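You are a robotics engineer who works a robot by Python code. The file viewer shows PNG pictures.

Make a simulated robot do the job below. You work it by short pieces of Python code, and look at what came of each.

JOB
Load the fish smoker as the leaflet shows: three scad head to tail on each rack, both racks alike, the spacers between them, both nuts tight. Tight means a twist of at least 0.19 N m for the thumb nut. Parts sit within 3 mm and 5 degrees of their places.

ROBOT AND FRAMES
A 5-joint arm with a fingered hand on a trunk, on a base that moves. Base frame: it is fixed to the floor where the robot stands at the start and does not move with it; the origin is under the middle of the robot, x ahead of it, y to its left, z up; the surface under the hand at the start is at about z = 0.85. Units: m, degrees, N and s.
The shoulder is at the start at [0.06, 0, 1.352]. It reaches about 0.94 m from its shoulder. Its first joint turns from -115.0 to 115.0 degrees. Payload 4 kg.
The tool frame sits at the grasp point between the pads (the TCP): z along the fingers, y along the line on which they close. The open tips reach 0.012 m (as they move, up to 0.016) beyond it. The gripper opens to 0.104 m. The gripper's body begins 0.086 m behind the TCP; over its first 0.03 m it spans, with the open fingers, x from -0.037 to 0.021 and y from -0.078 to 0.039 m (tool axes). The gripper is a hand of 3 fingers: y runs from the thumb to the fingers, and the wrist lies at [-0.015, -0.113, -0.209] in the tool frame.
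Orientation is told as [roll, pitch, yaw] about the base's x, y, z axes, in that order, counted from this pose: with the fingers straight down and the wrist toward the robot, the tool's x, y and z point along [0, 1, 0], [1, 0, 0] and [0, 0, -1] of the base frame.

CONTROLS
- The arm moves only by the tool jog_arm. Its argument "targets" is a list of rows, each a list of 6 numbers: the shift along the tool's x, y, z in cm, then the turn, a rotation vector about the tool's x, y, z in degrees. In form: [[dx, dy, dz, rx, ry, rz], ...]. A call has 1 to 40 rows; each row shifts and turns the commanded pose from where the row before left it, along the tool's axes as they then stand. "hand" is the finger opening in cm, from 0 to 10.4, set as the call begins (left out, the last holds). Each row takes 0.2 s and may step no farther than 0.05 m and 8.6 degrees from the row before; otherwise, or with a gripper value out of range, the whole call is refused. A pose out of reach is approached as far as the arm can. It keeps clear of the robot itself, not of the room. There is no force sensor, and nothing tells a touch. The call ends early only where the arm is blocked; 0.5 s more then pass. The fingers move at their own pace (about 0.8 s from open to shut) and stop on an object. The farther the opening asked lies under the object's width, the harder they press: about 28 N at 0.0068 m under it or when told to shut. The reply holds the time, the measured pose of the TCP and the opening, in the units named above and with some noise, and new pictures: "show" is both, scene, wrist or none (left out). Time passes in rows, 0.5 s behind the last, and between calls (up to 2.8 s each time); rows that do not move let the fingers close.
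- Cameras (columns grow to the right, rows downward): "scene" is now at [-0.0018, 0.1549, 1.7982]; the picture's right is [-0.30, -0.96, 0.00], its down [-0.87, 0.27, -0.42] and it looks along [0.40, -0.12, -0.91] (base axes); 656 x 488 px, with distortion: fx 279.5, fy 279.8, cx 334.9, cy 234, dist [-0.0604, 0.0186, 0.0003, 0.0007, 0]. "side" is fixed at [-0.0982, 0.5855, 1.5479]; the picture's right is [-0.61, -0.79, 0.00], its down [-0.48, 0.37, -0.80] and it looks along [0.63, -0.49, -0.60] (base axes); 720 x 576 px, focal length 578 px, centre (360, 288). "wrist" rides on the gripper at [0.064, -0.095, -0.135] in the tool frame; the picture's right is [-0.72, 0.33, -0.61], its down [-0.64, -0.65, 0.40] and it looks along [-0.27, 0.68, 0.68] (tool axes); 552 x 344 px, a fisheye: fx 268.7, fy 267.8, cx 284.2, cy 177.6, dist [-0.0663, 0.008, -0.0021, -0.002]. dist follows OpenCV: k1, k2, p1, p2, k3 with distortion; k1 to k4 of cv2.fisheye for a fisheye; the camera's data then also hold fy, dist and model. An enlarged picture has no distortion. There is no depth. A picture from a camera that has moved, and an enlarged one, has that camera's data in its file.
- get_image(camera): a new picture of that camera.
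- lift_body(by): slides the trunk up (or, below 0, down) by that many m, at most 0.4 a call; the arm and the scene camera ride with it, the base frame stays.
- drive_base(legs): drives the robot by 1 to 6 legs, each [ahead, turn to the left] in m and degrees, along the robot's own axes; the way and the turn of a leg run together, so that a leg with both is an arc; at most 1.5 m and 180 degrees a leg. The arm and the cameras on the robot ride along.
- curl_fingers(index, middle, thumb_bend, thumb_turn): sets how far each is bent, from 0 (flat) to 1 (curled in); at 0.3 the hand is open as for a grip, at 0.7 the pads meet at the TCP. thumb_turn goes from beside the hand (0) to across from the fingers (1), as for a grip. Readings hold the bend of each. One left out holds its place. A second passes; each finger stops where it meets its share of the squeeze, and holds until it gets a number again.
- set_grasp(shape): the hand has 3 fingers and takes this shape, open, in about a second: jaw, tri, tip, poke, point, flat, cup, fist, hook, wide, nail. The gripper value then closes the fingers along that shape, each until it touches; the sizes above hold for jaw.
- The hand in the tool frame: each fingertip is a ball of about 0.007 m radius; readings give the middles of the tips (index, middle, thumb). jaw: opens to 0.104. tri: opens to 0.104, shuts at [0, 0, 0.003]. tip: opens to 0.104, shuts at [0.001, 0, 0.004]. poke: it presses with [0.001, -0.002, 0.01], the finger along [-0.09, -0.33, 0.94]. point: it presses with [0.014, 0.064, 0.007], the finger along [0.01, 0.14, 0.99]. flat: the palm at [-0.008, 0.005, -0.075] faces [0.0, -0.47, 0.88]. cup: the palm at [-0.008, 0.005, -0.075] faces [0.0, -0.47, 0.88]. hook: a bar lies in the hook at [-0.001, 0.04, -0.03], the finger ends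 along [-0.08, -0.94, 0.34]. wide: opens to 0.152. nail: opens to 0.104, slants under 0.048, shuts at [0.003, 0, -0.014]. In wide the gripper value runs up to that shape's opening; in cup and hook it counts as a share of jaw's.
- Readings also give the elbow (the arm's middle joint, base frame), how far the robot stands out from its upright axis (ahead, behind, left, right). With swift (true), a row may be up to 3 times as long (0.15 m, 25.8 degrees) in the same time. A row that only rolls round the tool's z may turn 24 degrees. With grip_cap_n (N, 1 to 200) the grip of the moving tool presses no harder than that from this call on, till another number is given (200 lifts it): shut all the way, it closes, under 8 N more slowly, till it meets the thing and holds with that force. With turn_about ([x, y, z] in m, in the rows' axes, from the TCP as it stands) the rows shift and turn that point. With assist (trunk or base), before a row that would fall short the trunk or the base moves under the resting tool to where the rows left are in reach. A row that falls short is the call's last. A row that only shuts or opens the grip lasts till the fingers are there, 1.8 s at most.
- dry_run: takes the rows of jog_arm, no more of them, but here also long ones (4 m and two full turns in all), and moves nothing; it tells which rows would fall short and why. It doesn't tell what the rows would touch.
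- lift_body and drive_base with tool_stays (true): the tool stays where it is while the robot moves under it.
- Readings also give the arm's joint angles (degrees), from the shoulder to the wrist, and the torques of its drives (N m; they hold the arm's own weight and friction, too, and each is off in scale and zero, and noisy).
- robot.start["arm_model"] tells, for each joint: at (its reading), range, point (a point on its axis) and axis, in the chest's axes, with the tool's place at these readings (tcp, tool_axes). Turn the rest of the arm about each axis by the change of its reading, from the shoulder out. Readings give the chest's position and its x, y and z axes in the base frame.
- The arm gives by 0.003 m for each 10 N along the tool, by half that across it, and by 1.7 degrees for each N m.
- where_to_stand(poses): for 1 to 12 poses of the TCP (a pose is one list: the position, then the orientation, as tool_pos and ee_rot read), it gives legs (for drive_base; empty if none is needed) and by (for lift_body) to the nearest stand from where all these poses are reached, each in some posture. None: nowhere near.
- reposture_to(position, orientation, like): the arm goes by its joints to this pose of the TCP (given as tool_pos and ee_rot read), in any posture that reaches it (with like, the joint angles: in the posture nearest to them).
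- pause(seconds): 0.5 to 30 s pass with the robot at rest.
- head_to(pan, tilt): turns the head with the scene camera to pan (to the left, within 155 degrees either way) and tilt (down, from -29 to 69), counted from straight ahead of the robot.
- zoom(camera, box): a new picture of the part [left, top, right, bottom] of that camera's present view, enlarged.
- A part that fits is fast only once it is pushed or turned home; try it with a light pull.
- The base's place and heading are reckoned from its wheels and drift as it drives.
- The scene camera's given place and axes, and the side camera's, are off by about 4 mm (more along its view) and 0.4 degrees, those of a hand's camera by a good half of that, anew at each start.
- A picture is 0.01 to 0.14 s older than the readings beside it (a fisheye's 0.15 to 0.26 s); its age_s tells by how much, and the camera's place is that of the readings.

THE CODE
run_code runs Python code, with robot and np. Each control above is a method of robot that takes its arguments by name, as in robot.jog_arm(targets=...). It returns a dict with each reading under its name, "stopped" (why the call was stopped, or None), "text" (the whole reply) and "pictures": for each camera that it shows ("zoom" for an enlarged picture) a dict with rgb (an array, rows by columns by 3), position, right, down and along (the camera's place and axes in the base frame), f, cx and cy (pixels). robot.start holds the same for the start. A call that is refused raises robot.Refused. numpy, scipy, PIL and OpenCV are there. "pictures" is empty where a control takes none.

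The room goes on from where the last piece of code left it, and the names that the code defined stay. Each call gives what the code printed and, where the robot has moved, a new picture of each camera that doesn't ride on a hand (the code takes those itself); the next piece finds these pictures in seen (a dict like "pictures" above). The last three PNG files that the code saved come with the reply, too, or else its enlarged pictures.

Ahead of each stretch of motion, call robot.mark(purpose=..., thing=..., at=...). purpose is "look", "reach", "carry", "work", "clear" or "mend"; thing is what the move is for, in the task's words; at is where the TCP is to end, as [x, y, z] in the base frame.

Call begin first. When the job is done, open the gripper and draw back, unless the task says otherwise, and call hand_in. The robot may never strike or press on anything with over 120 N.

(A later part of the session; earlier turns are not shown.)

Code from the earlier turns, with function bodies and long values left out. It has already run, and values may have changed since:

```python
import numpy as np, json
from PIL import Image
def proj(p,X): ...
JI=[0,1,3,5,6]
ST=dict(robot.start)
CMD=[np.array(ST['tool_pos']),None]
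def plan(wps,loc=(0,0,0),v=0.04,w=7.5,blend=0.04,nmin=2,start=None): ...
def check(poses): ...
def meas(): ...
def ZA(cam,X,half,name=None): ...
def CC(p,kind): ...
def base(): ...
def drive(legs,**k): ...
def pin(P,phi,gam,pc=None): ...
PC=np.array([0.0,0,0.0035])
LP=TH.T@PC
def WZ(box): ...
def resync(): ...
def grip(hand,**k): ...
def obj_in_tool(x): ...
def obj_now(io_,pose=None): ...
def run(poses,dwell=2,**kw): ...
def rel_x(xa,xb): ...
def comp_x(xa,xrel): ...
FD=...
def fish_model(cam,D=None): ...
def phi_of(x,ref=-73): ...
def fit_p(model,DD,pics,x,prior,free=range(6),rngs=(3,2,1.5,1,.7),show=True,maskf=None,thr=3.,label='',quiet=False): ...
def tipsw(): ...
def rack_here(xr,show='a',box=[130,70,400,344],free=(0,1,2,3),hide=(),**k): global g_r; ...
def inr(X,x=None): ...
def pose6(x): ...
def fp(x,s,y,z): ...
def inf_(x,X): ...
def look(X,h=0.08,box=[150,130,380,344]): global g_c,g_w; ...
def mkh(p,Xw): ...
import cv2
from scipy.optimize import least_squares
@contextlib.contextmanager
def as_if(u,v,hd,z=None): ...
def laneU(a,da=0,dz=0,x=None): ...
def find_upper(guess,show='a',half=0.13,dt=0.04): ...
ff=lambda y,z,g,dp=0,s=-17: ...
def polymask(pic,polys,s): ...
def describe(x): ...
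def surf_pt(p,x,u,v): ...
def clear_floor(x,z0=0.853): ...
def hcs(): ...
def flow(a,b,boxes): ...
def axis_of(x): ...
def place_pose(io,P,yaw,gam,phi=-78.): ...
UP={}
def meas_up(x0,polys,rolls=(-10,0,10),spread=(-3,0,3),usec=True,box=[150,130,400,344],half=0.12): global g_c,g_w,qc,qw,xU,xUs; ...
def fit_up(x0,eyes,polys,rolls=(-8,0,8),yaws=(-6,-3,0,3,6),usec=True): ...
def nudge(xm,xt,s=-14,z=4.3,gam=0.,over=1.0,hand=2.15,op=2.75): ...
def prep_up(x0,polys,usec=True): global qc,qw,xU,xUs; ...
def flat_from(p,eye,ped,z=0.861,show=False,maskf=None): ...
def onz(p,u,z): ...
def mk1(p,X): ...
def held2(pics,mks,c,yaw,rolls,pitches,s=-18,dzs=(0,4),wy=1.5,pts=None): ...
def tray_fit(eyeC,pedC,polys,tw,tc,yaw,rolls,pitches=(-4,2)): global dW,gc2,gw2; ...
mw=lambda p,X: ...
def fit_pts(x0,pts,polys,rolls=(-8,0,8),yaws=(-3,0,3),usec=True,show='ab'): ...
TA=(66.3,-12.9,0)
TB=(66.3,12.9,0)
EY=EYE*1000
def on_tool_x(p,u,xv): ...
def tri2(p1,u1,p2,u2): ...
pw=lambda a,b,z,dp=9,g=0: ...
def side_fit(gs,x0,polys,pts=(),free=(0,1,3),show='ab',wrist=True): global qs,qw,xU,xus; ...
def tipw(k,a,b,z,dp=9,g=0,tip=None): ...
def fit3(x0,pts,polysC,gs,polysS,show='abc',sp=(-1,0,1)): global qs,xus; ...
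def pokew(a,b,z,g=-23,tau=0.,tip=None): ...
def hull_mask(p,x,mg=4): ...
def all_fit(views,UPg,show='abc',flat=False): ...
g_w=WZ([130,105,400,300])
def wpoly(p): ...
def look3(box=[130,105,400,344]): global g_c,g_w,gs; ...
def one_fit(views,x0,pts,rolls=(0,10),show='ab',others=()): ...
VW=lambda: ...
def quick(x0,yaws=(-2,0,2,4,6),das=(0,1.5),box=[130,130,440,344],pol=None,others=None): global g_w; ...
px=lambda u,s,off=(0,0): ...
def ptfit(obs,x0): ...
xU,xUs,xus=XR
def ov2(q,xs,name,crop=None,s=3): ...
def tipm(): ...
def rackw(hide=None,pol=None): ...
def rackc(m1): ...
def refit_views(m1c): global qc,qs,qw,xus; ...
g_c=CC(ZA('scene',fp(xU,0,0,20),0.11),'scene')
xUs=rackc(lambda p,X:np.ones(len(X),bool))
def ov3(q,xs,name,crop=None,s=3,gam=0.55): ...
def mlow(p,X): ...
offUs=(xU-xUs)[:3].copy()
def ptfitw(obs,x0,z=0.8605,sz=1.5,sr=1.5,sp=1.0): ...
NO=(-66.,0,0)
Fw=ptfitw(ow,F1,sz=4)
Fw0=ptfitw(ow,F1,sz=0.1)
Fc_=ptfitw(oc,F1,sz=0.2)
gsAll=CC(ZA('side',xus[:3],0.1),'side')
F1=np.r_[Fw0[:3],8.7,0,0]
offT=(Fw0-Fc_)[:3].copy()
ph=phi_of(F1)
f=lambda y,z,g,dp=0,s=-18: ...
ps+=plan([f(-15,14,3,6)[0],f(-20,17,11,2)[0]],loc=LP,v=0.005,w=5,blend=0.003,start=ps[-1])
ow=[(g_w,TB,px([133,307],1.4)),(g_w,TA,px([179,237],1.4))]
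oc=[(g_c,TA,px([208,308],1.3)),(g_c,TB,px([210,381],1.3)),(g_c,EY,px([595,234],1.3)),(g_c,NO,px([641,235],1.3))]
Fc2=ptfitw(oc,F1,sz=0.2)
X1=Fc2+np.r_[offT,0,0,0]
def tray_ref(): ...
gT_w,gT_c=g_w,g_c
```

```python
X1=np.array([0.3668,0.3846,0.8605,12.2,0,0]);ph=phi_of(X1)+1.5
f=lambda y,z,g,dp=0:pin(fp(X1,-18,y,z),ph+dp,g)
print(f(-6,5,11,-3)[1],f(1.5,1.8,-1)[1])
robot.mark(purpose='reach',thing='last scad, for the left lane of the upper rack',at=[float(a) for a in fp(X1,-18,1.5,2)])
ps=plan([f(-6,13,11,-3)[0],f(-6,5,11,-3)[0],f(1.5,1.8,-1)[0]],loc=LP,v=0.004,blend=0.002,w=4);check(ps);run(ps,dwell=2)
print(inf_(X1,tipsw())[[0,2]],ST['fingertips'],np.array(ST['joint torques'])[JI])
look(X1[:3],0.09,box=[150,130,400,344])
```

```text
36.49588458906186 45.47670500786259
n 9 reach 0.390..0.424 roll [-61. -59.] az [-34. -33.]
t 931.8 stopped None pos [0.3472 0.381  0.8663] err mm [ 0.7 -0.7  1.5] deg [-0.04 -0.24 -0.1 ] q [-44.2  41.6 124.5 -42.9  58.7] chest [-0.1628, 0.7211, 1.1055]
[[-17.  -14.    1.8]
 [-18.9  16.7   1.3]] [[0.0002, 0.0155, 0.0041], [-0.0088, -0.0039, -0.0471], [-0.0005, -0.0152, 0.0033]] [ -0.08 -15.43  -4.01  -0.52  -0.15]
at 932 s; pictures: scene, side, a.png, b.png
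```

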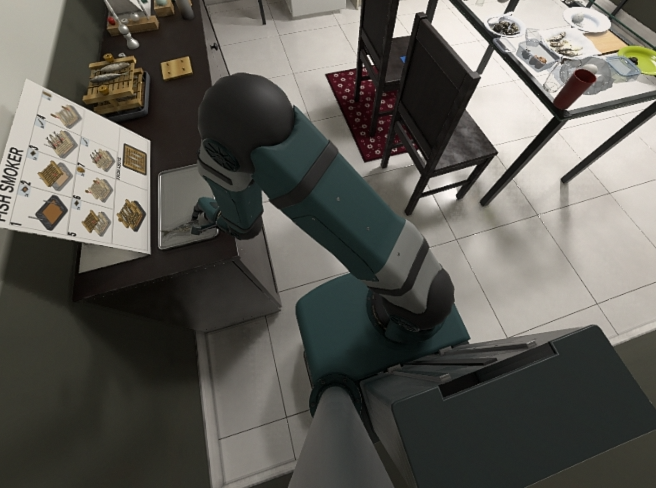

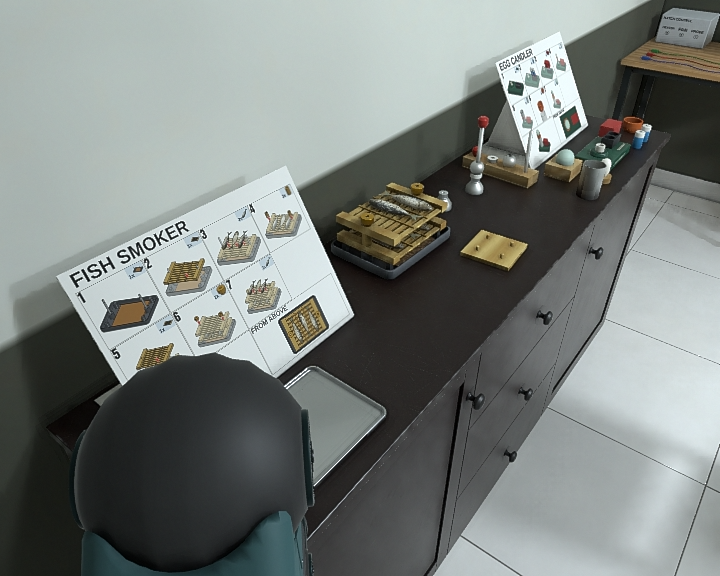

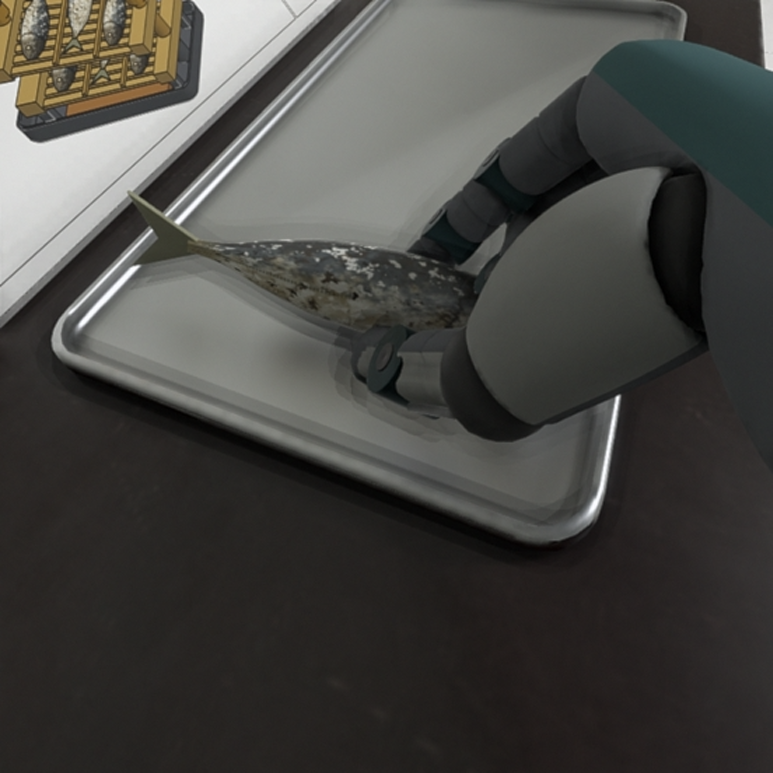

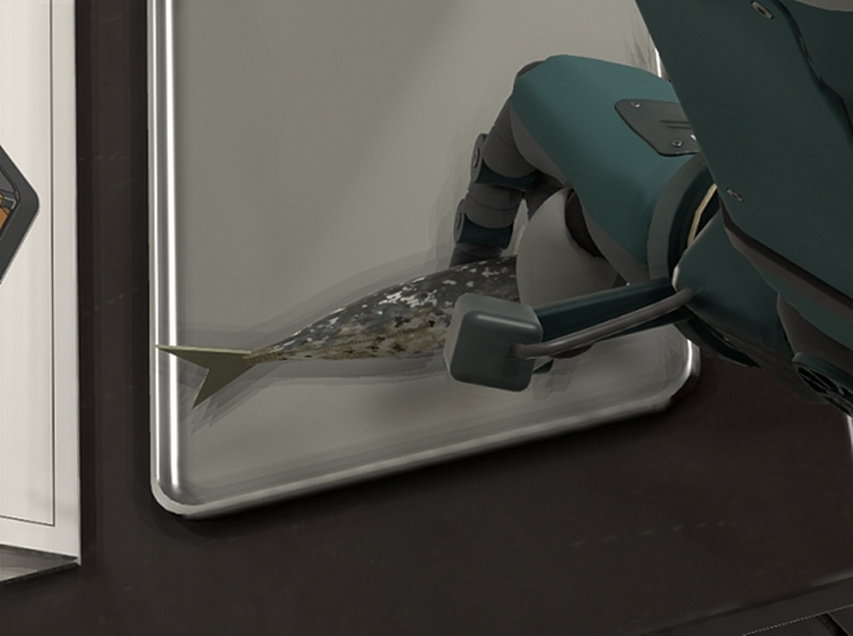

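```python
def shifted(p,dv): q=dict(p);q['position']=p['position']+dv;return q
gc2=shifted(g_c,offT)
# wrist camera offset from the tray corner seen before and now
for u0,u1 in(([537,577],[549,544]),([50,372],[52,345])):
    print(np.round(1000*(onz(gT_w,px(u0,1.4),0.8625)-onz(g_w,px(u1,1.4),0.8625)),1))
dWm=meas()[0]-CMD[0];gw2=shifted(g_w,dWm*0.7)
A=tri2(gw2,px([127,190],1.4),gc2,px([156,346],1.3));B=tri2(gw2,px([133,265],1.4),gc2,px([192,409],1.3));print(A,B,np.linalg.norm(A[0]-B[0]))
mkc=polymask(g_c,[[[440,0],[440,385],[540,400],[620,345],[853,430],[853,0]]],1.3)
c=tipsw()[[0,2]].mean(0)+dWm*0.7
pts=[(gw2,TA,px([127,190],1.4)),(gw2,TB,px([133,265],1.4)),(gc2,TA,px([156,346],1.3)),(gc2,TB,px([192,409],1.3))]
xk=held2([gw2,gc2],[lambda p,X:mkh(g_w,X-dWm*0.7),mkc],c,14,(-65,-85),(-4,2),pts=pts);print(xk,dWm)
```

```text
[ 1.8 -1.8  0. ]
[ 5.5 -2.4  0. ]
(array([427.8, 401.7, 893.1]), np.float64(0.84)) (array([429.7, 410.6, 867.7]), np.float64(0.56)) 26.981104499260205
44 [  0.3661   0.387    0.8703  10.6886 -69.3769 -11.4073]
44 [  0.3661   0.387    0.8703  10.6886 -69.3769 -11.4073]
44 [  0.3661   0.387    0.8703  10.6886 -69.3769 -11.4072]
44 [  0.3661   0.387    0.8703  10.6886 -69.3768 -11.4072]
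44 [  0.3661   0.387    0.8703  10.6875 -69.3706 -11.4068]
 [  0.3661   0.387    0.8703  10.6885 -69.4357 -11.4118] n [58, 55] med 0.21 score 43
axis yaw 16.9 pitch(tail up) 8.8 roll -70.1 tips [[-19.2, -15.0, -5.1], [-18.6, 15.7, -5.7]]
[  0.3661   0.387    0.8703  10.6885 -69.4357 -11.4118] [ 0.0007 -0.0007  0.0015]
at 932 s; pictures: a.png, b.png
```

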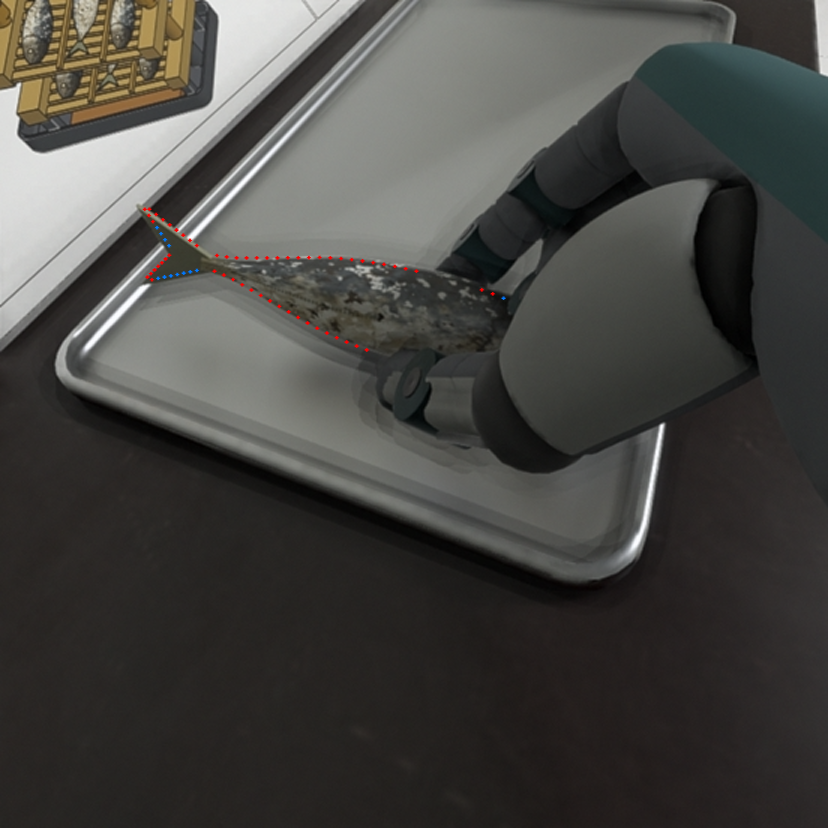

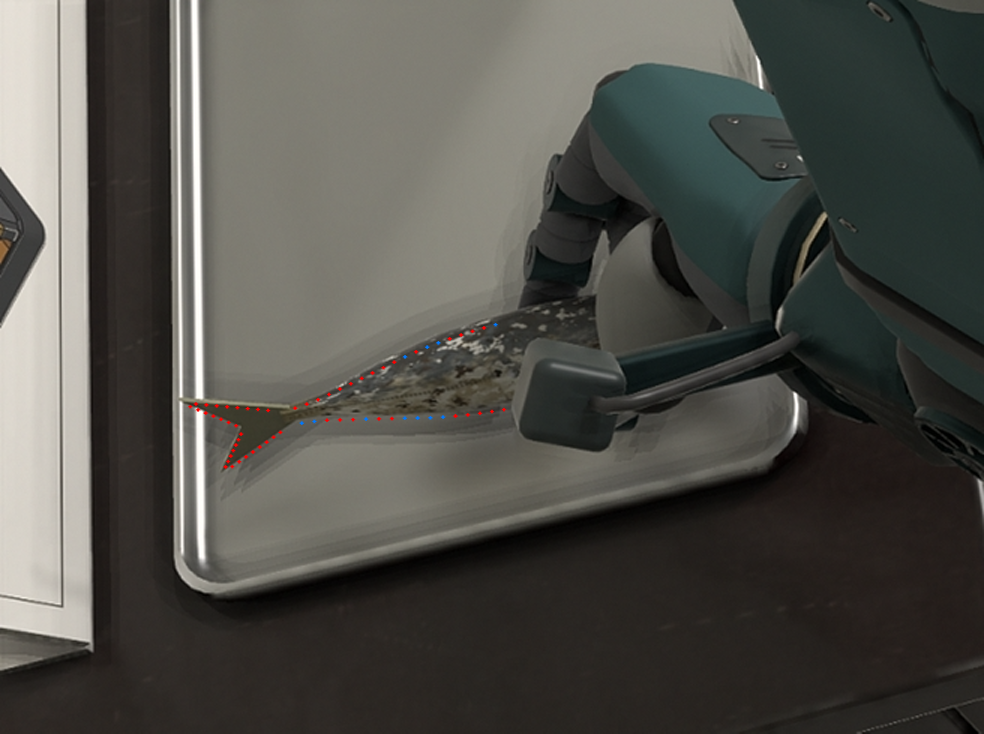

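```python
wp=f(1.9,5.2,6,1.5);print(wp[1])
ps=plan([wp[0]],loc=LP,v=0.003,w=4,nmin=3);run(ps,dwell=1)
g_pre=WZ([150,130,400,344]);print(ST['fingertips'])
grip(0,grip_cap_n=8)
look(X1[:3],0.09,box=[150,130,400,344]);Image.fromarray(g_pre['rgb']).save('c.png')
```

```text
36.09448457414553
t 933.6 stopped None pos [0.3467 0.381  0.8671] err mm [-0.2 -0.8 -1.4] deg [ 0.05 -0.2  -0.12] q [-44.3  37.4 119.9 -22.7  55.9] chest [-0.1624, 0.721, 1.1055]
[[0.0011, 0.0135, 0.004], [-0.0087, -0.0042, -0.0528], [-0.0005, -0.0152, 0.0033]]
t 934.3 width 0.0159 tips [[0.6, 13.4, 3.2], [-8.9, -3.6, -54.6], [-0.3, -14.1, 2.1]] pos [0.3467, 0.381, 0.8671] [  0.75 -16.68  -5.98  -1.01  -0.11]
at 934 s; pictures: scene, side, a.png, b.png, c.png
```

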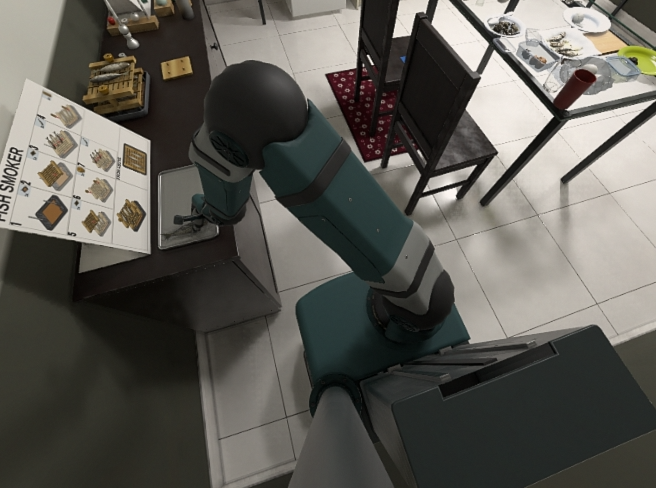

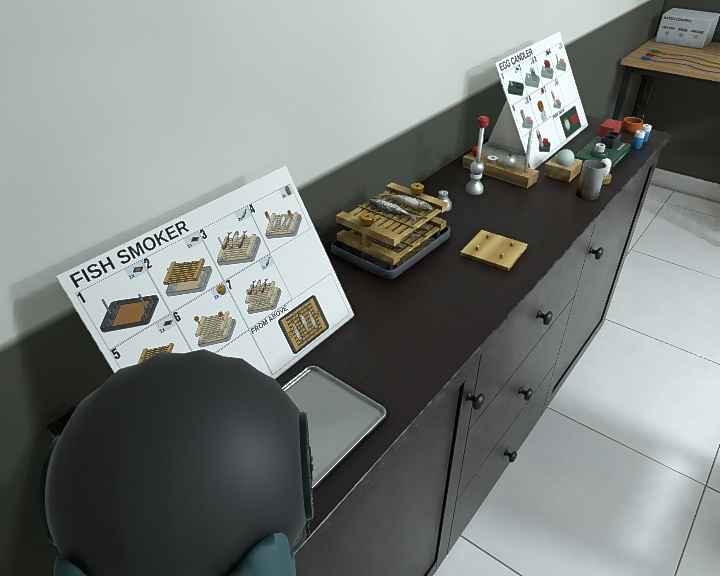

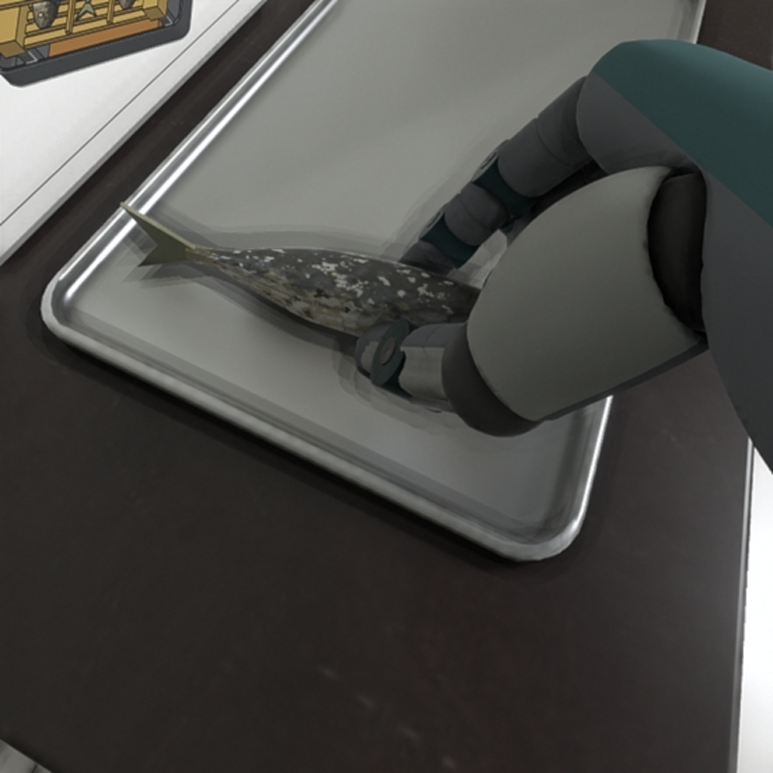

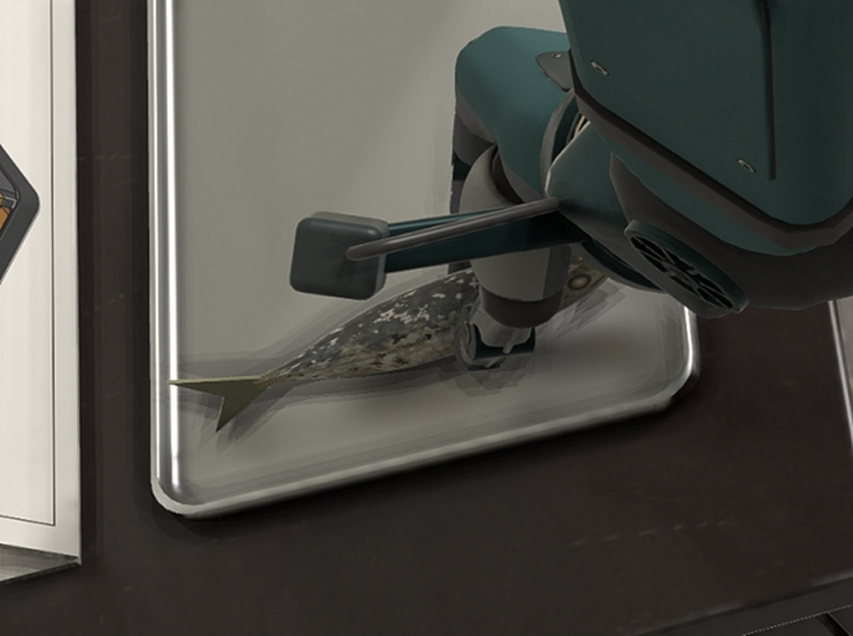

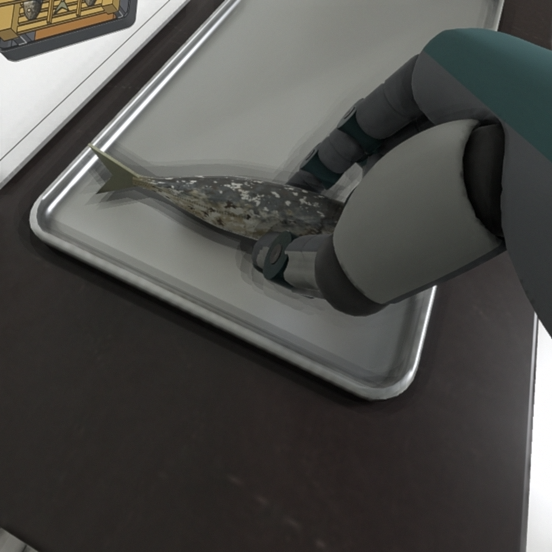

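```python
dWm=meas()[0]-CMD[0];gw2=shifted(g_w,dWm*0.7);gc2=shifted(g_c,offT)
mkc=polymask(g_c,[[[445,0],[445,205],[290,205],[285,300],[385,305],[390,275],[470,262],[475,300],[450,330],[460,375],[540,370],[565,310],[565,250],[640,295],[853,310],[853,0]]],1.3)
c=tipsw()[[0,2]].mean(0)+dWm*0.7
pts=[(gw2,TA,px([121,204],1.4)),(gw2,TB,px([136,266],1.4)),(gc2,TA,px([168,381],1.3)),(gc2,TB,px([218,432],1.3)),(gc2,EY,px([578,281],1.3))]
xk=held2([gw2,gc2],[lambda p,X:mkh(g_w,X-dWm*0.7),mkc],c,18,(-70,-85),(-4,2),pts=pts);xk[:3]-=dWm*0.7;describe(xk)
ioF=obj_in_tool(xk);tL=laneU(50)
for v_ in(0.30,0.33,0.36,0.39):
    with as_if(0.012,v_,-77.3):
        print(v_,[(g,place_pose(ioF,fp(xU,50,0,19),tL[3],g)[1]) for g in(6,12)])
```

```text
22 [  0.3673   0.389    0.8683  19.3209 -74.8261   2.6397]
22 [  0.3673   0.389    0.8683  19.3209 -74.8261   2.6397]
22 [  0.3673   0.389    0.8683  19.3358 -74.7963   2.6531]
22 [  0.3673   0.389    0.8683  19.3357 -74.7963   2.6531]
22 [  0.3673   0.389    0.8683  19.3358 -74.796    2.6531]
 [  0.3674   0.3889   0.868   19.2995 -74.8475   2.5672] n [56, 71] med 0.24 score 24
axis yaw 17.8 pitch(tail up) -1.9 roll -74.9 tips [[-19.8, -13.6, -3.8], [-20.1, 13.7, -0.6]]
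axis yaw 17.8 pitch(tail up) -1.9 roll -74.9 tips [[-20.1, -14.1, -4.8], [-20.3, 13.2, -1.6]]
0.3 [(6, {'phi': np.float64(-79.4), 'tau': 54.1, 'pitch': np.float64(16.0), 'roll': np.float64(-75.4), 'reach': np.float64(0.602)}), (12, {'phi': np.float64(-79.7), 'tau': 44.3, 'pitch': np.float64(6.5), 'roll': np.float64(-69.2), 'reach': np.float64(0.628)})]
0.33 [(6, {'phi': np.float64(-79.8), 'tau': 50.5, 'pitch': np.float64(12.4), 'roll': np.float64(-75.4), 'reach': np.float64(0.628)}), (12, {'phi': np.float64(-80.2), 'tau': 41.9, 'pitch': np.float64(4.0), 'roll': np.float64(-69.1), 'reach': np.float64(0.654)})]
0.36 [(6, {'phi': np.float64(-80.1), 'tau': 47.4, 'pitch': np.float64(9.4), 'roll': np.float64(-75.3), 'reach': np.float64(0.655)}), (12, {'phi': np.float64(-80.7), 'tau': 39.7, 'pitch': np.float64(1.9), 'roll': np.float64(-69.0), 'reach': np.float64(0.681)})]
0.39 [(6, {'phi': np.float64(-80.3), 'tau': 44.9, 'pitch': np.float64(6.8), 'roll': np.float64(-75.2), 'reach': np.float64(0.681)}), (12, {'phi': np.float64(-81.1), 'tau': 37.8, 'pitch': np.float64(0.1), 'roll': np.float64(-69.0), 'reach': np.float64(0.707)})]
at 934 s; pictures: a.png, b.png
```

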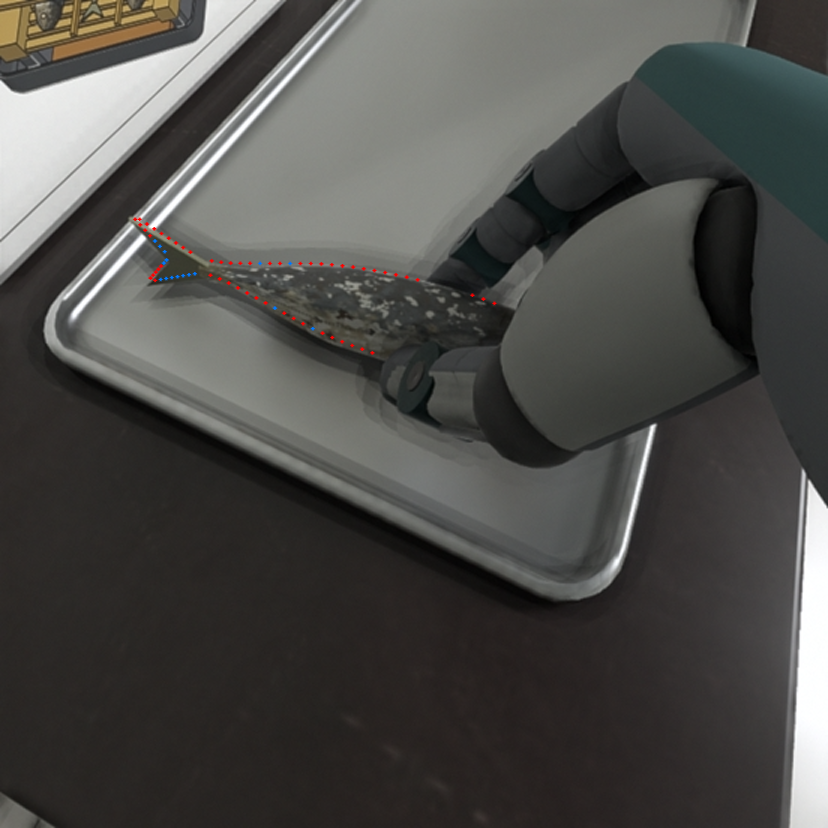

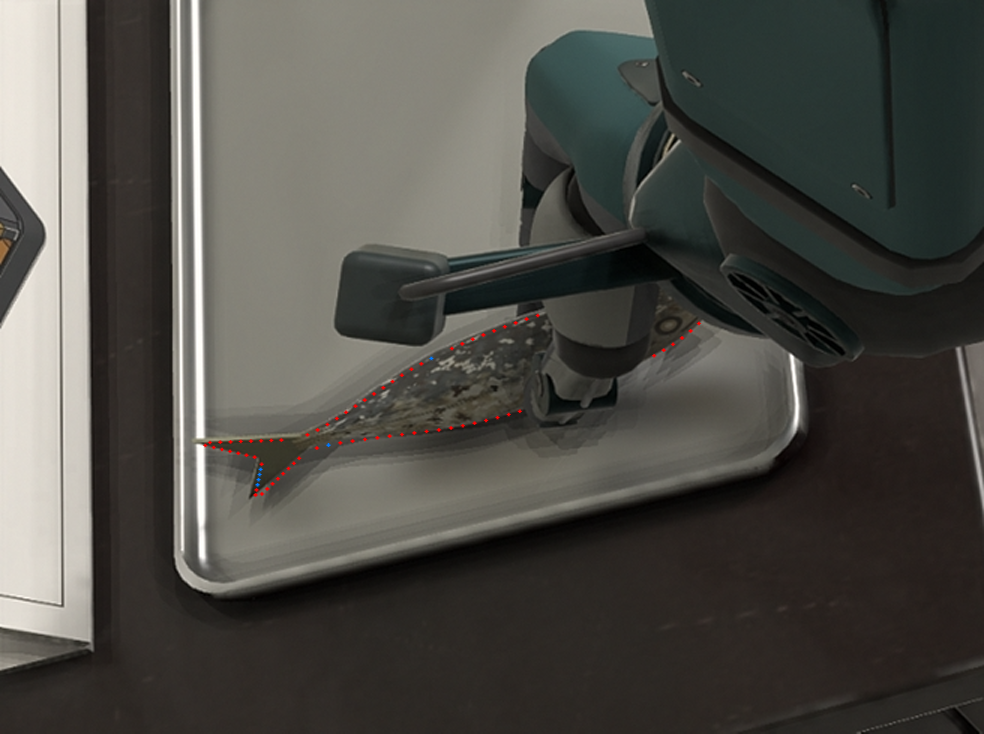

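```python
robot.mark(purpose='carry',thing='last scad, to the left lane of the upper rack',at=[float(a) for a in fp(xU,50,20,19)])
g0=WZ([150,130,400,344]);bx=[(160,178,200,200),(200,182,250,215),(260,192,320,225)]
Pp=CMD[0]+CMD[1]@PC;phP=ph+1.5
ps=plan([pin(np.r_[Pp[:2],0.905],phP,6)[0]],loc=LP,v=0.008);check(ps);r=run(ps,dwell=1)
g1=WZ([150,130,400,344]);fl=flow(g0,g1,bx);print(fl,ST['fingertips'])
Image.fromarray(np.hstack([g0['rgb'],g1['rgb']])).save('a.png')
```

```text
n 7 reach 0.408..0.412 roll [-56. -56.] az [-33. -33.]
t 936.3 stopped None pos [0.3456 0.3812 0.9086] err mm [-1.3 -0.6  0.8] deg [ 0.06 -0.22 -0.12] q [-44.2  31.4 121.  -17.7  55.8] chest [-0.1625, 0.7211, 1.1055]
[(np.float32(0.24), np.float32(0.09), 0.84), (np.float32(-0.09), np.float32(0.1), 0.98), (np.float32(-0.23), np.float32(0.01), 0.97)] [[0.0006, 0.0134, 0.0032], [-0.0091, -0.0038, -0.0588], [-0.0003, -0.0141, 0.0021]]
at 936 s; pictures: scene, side, a.png
```

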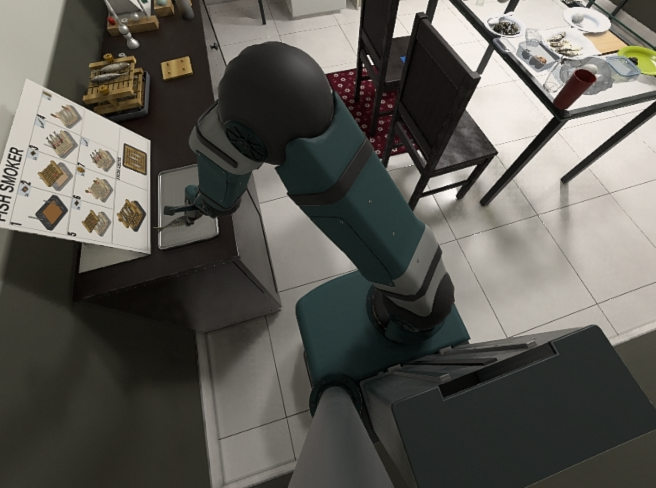

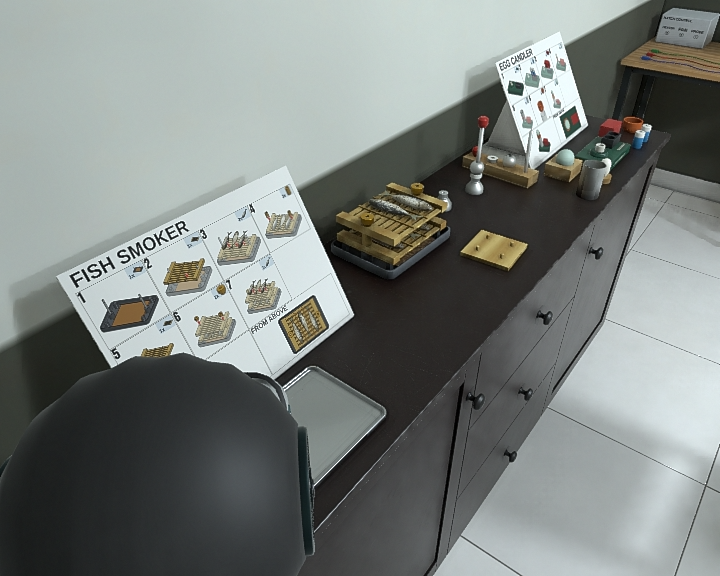

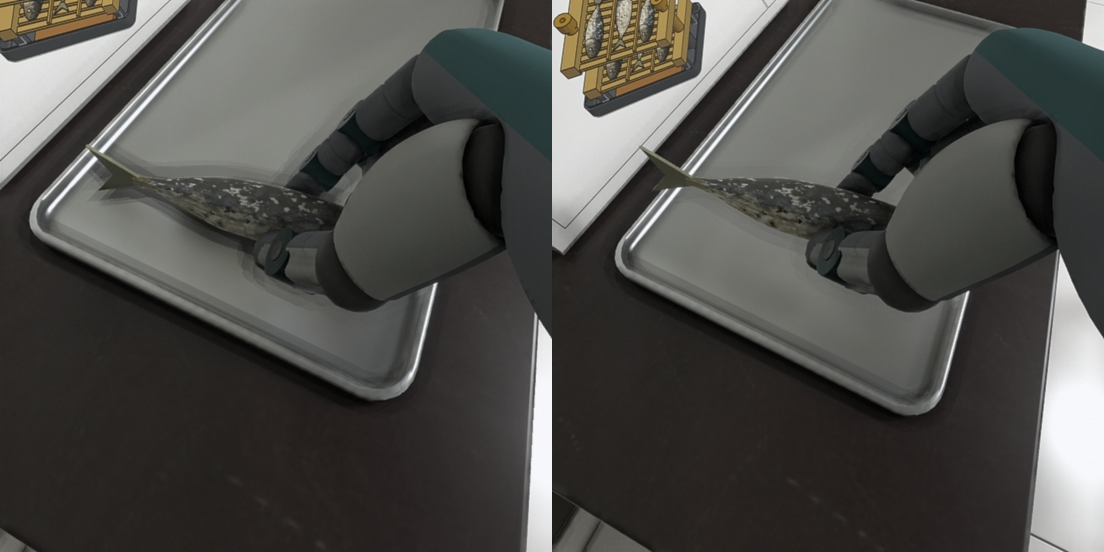

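```python
g2=WZ([150,130,400,344]);fl=flow(g1,g2,bx);print(fl)
if max(abs(a) for f_ in fl for a in f_[:2])<2.5:
    d=base()[1]-0.335;drive([[float(d),0.0]]);resync()
    g3=WZ([150,130,400,344]);print(flow(g2,g3,bx),ST['fingertips'])
    xUs=find_upper(xUs,show='c');print(xUs)
    look(tipsw()[[0,2]].mean(0),0.09,box=[150,130,400,344])
```

```text
[(np.float32(0.0), np.float32(-0.02), 1.0), (np.float32(-0.01), np.float32(-0.0), 1.0), (np.float32(-0.02), np.float32(0.0), 1.0)]
t 938.8 stopped None base u,v,heading [  0.0045   0.342  -78.3   ] shoulder [0.003  0.2829] tool [0.427, -0.009, 0.9071] err [ 0.7  1.1 -0.6]
resync [-0.4  0.1 -0.4] [ 0.07 -0.15 -0.14]
[(np.float32(0.27), np.float32(-0.07), 0.52), (np.float32(0.03), np.float32(0.01), 0.93), (np.float32(-0.01), np.float32(0.04), 0.99)] [[0.0006, 0.0134, 0.0032], [-0.0091, -0.0038, -0.0588], [-0.0003, -0.0141, 0.0021]]
upper c 1980 [   0.687    -0.1797    0.9253 -259.339     0.       -0.    ] n [273] med 0.25 score 135 {}
[   0.687    -0.1797    0.9253 -259.339     0.       -0.    ]
at 939 s; pictures: scene, side, c.png, a.png, b.png
```

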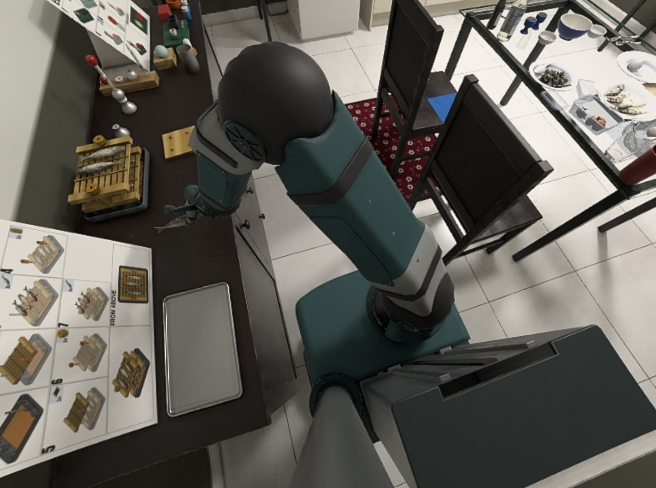

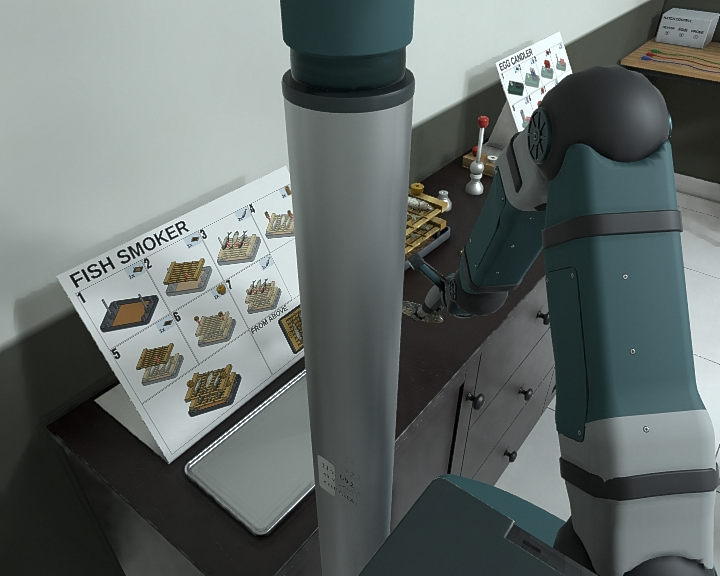

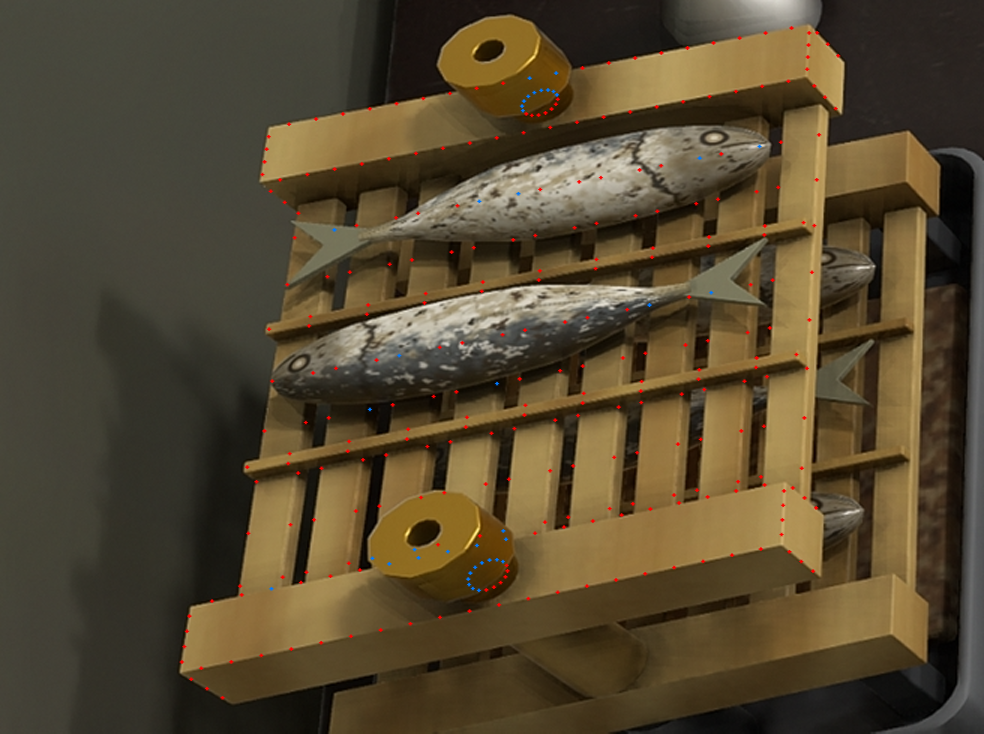

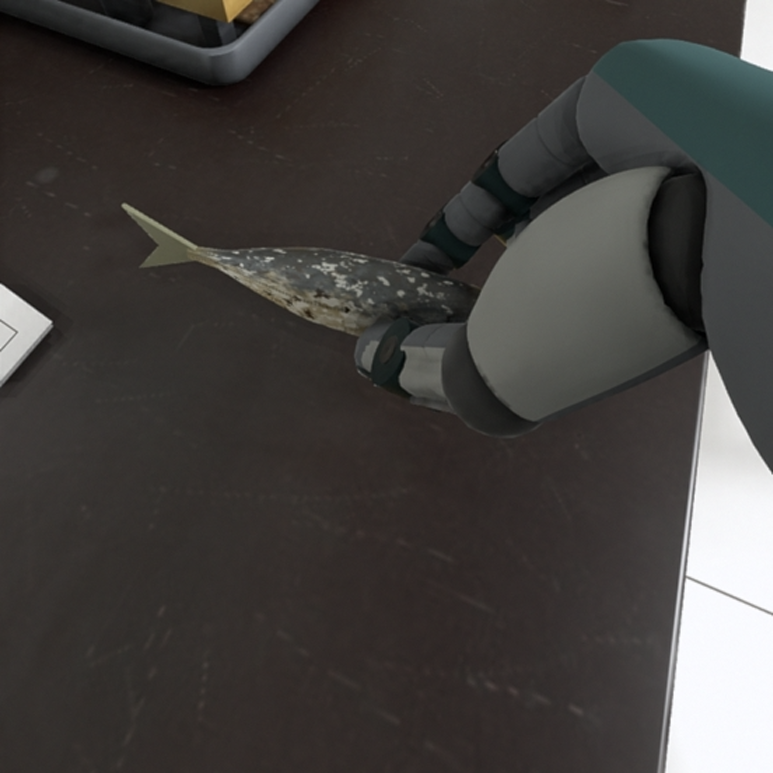

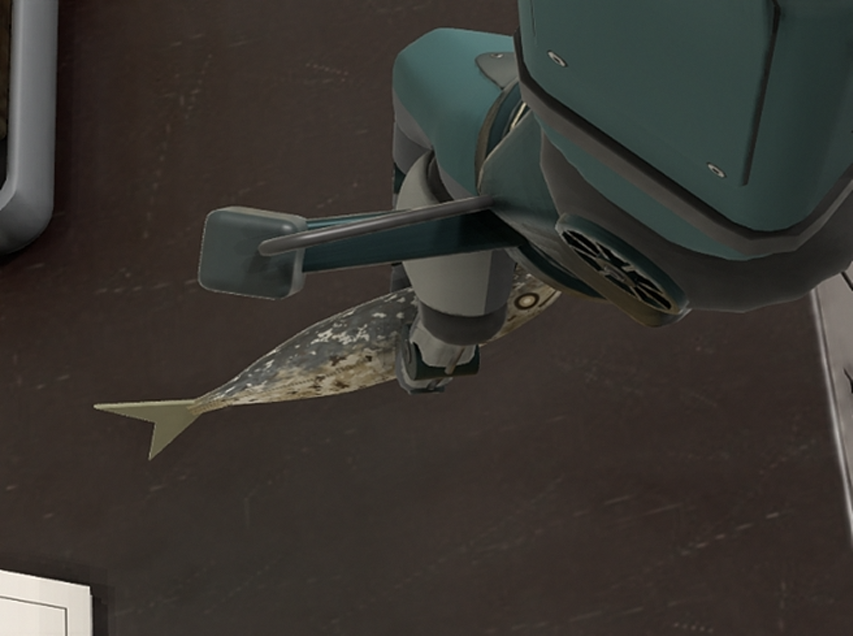

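```python
xU=xUs+np.r_[offUs,0,0,0];gRack=CC(ZA('scene',fp(xUs,0,0,8),0.11),'scene')
gc2=shifted(g_c,offT)
mkc=polymask(g_c,[[[385,0],[385,200],[195,200],[195,300],[305,305],[310,275],[400,262],[412,300],[390,350],[400,400],[485,385],[510,320],[512,255],[600,310],[853,330],[853,0]]],1.3)
c=tipsw()[[0,2]].mean(0)
pts=[(g_w,TA,px([122,205],1.4)),(g_w,TB,px([137,268],1.4)),(gc2,TA,px([93,406],1.3)),(gc2,TB,px([149,461],1.3)),(gc2,EY,px([525,301],1.3))]
xk=held2([g_w,gc2],[mkh,mkc],c,17,(-70,-85),(-2,2),pts=pts,wy=0.7);ioF=obj_in_tool(xk);tL=laneU(50)
for g in(9,12,15): print(g,place_pose(ioF,fp(xU,51.5,1,21),tL[3],g)[1])
wH=place_pose(ioF,fp(xU,50,3,42),tL[3],12)[0]
w1=place_pose(ioF,fp(xU,165,165,62),tL[3],9)[0];w2=place_pose(ioF,fp(xU,52,70,62),tL[3],12)[0]
ps=plan([w1,w2,wH],loc=LP,v=0.025,blend=0.05);check(ps)
Pm=np.array([[s,y,0] for s,y in[(-65,0),(-15,13),(66,13)]])/1e3
for p in ps:
    x=obj_now(ioF,p);t,R=pose6(x);print(inr(Pm@R.T+t,xU).tolist(),inr(p[0]+p[1]@np.array(ST['fingertips'][2]),xU).tolist())
```

```text
55 [  0.4489  -0.0025   0.9051  18.9317 -73.7804   2.9654]
55 [  0.4489  -0.0025   0.9051  18.9317 -73.7804   2.9654]
55 [  0.4489  -0.0025   0.9051  18.9317 -73.7804   2.9654]
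55 [  0.4489  -0.0025   0.9051  18.9317 -73.7803   2.9654]
55 [  0.4489  -0.0025   0.9051  18.9317 -73.7803   2.9654]
 [  0.4489  -0.0025   0.905   18.9653 -74.1382   2.9632] n [59, 81] med 0.18 score 60
axis yaw 17.3 pitch(tail up) -2.2 roll -74.2 tips [[-22.4, -13.6, -2.2], [-22.6, 13.8, 1.0]]
9 {'phi': np.float64(-80.7), 'tau': 45.3, 'pitch': np.float64(6.9), 'roll': np.float64(-71.5), 'reach': np.float64(0.648)}
12 {'phi': np.float64(-81.2), 'tau': 41.4, 'pitch': np.float64(3.1), 'roll': np.float64(-68.4), 'reach': np.float64(0.662)}
15 {'phi': np.float64(-81.9), 'tau': 37.7, 'pitch': np.float64(-0.3), 'roll': np.float64(-65.2), 'reach': np.float64(0.676)}
n 15 reach 0.412..0.662 roll [-56. -67.] az [-34. -33.]
[[208.6, 259.8, -9.2], [217.4, 210.8, -23.2], [225.9, 130.3, -25.7]] [226.8, 219.0, -9.4]
[[199.7, 253.7, 4.8], [207.6, 204.4, -8.5], [214.3, 123.7, -9.8]] [217.0, 212.6, 5.3]
[[188.6, 246.1, 22.2], [195.2, 196.4, 10.0], [199.9, 115.5, 10.2]] [204.7, 204.6, 23.7]
[[176.4, 237.5, 38.5], [182.0, 187.4, 27.1], [184.5, 106.5, 28.7]] [191.5, 195.6, 40.9]
[[161.4, 226.0, 50.8], [166.2, 175.8, 39.8], [167.2, 94.8, 42.1]] [175.6, 183.9, 53.6]
[[144.4, 212.4, 58.1], [148.8, 162.1, 47.1], [149.0, 81.2, 49.3]] [158.2, 170.2, 61.0]
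[[126.7, 197.7, 60.8], [131.0, 147.5, 49.5], [131.0, 66.5, 51.0]] [140.3, 155.4, 63.5]
[[108.9, 182.8, 61.5], [113.3, 132.7, 49.7], [113.2, 51.7, 50.3]] [122.5, 140.4, 63.9]
[[91.1, 167.8, 62.3], [95.6, 117.8, 49.9], [95.5, 36.8, 49.6]] [104.7, 125.4, 64.3]
[[74.1, 151.8, 62.3], [78.8, 102.0, 49.5], [78.7, 21.0, 48.5]] [87.7, 109.4, 64.1]
[[60.1, 133.4, 60.3], [64.8, 83.6, 47.5], [64.8, 2.6, 46.5]] [73.7, 91.0, 62.1]
[[51.9, 112.2, 55.1], [56.7, 62.2, 43.0], [56.7, -18.8, 42.9]] [65.5, 69.8, 57.5]
[[50.7, 90.1, 47.0], [55.5, 39.8, 36.2], [55.4, -41.2, 38.1]] [64.3, 47.8, 50.5]
[[50.2, 75.3, 41.5], [55.0, 24.9, 31.5], [55.0, -56.1, 34.9]] [63.8, 33.1, 45.7]
[[50.0, 67.9, 38.8], [54.8, 17.4, 29.2], [54.8, -63.5, 33.2]] [63.6, 25.7, 43.3]
at 939 s; pictures: a.png, b.png
```

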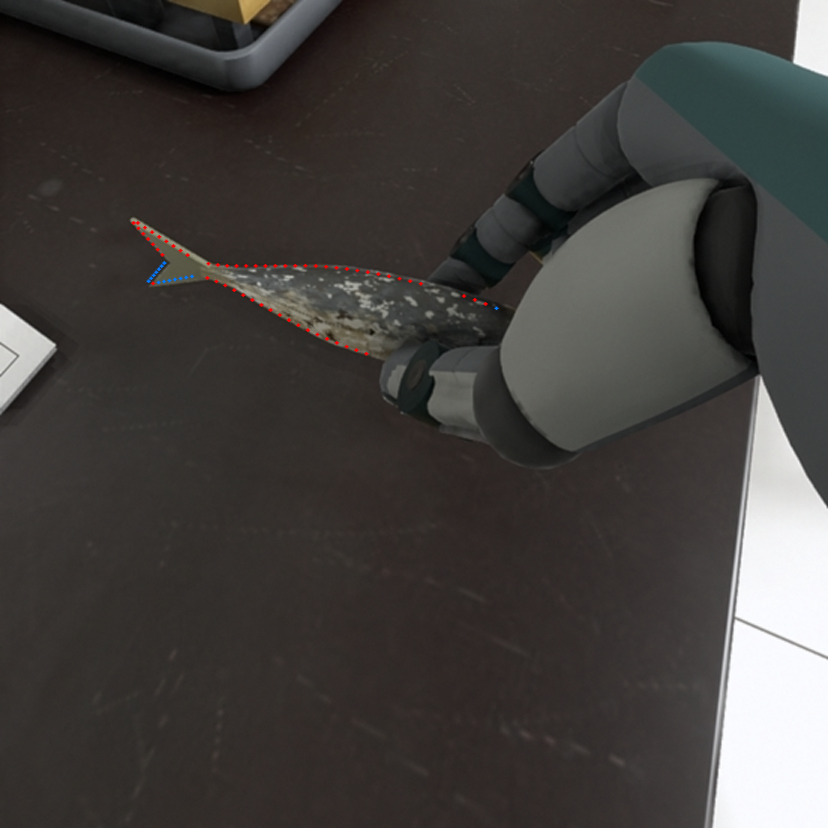

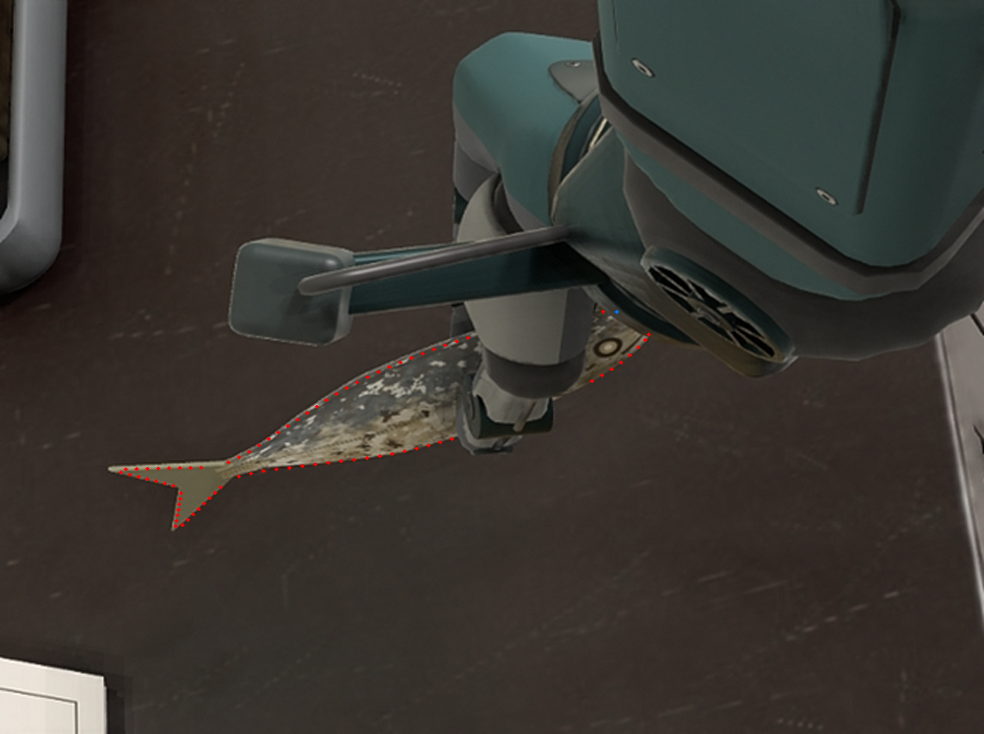

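```python
r=run(ps,dwell=2)
g5=WZ([150,130,400,344]);print(flow(g3,g5,bx),ST['fingertips'])
xf=obj_now(ioF)
xU0=xU.copy();xU=rack_here(xU,hide=[xf]+[comp_x(xU,h) for h in UP.values()],zs=(-1,1),show='c');print((xU-xU0)*[1e3,1e3,1e3,1,1,1])
look(tipsw()[[0,2]].mean(0),0.1,box=[150,130,400,344])
print(inr(tipsw(),xU),np.round(rel_x(xU,xf)*[1e3,1e3,1e3,1,1,1],1),axis_of(rel_x(xU,xf)))
```

```text
t 942.3 stopped None pos [ 0.6501 -0.1381  0.9663] err mm [1.5 0.9 0.5] deg [ 0.03 -0.19 -0.11] q [-45.4  62.4  49.1  23.8  66.8] chest [-0.0803, 0.3337, 1.1055]
[(np.float32(-0.05), np.float32(0.15), 0.93), (np.float32(-0.29), np.float32(0.1), 0.98), (np.float32(-0.37), np.float32(0.05), 0.98)] [[0.0006, 0.0134, 0.0032], [-0.0091, -0.0038, -0.0588], [-0.0003, -0.0141, 0.0021]]
rack 1246 [   0.6834   -0.1804    0.9246 -259.3186    0.       -0.    ] n [117] med 0.11 score 79 {}
[-1.1791  2.2138  0.915   0.0205  0.      0.    ]
[[34.3 24.4 36.4]
 [44.4 72.2 79.5]
 [61.2 24.9 42.4]] [ 47.6   2.2  41.1 -92.  -68.3  -3.7] (np.float64(-90.02770990112653), np.float64(2.8569217794092263), np.float64(-68.37469645871975))
at 942 s; pictures: scene, side, c.png, a.png, b.png
```

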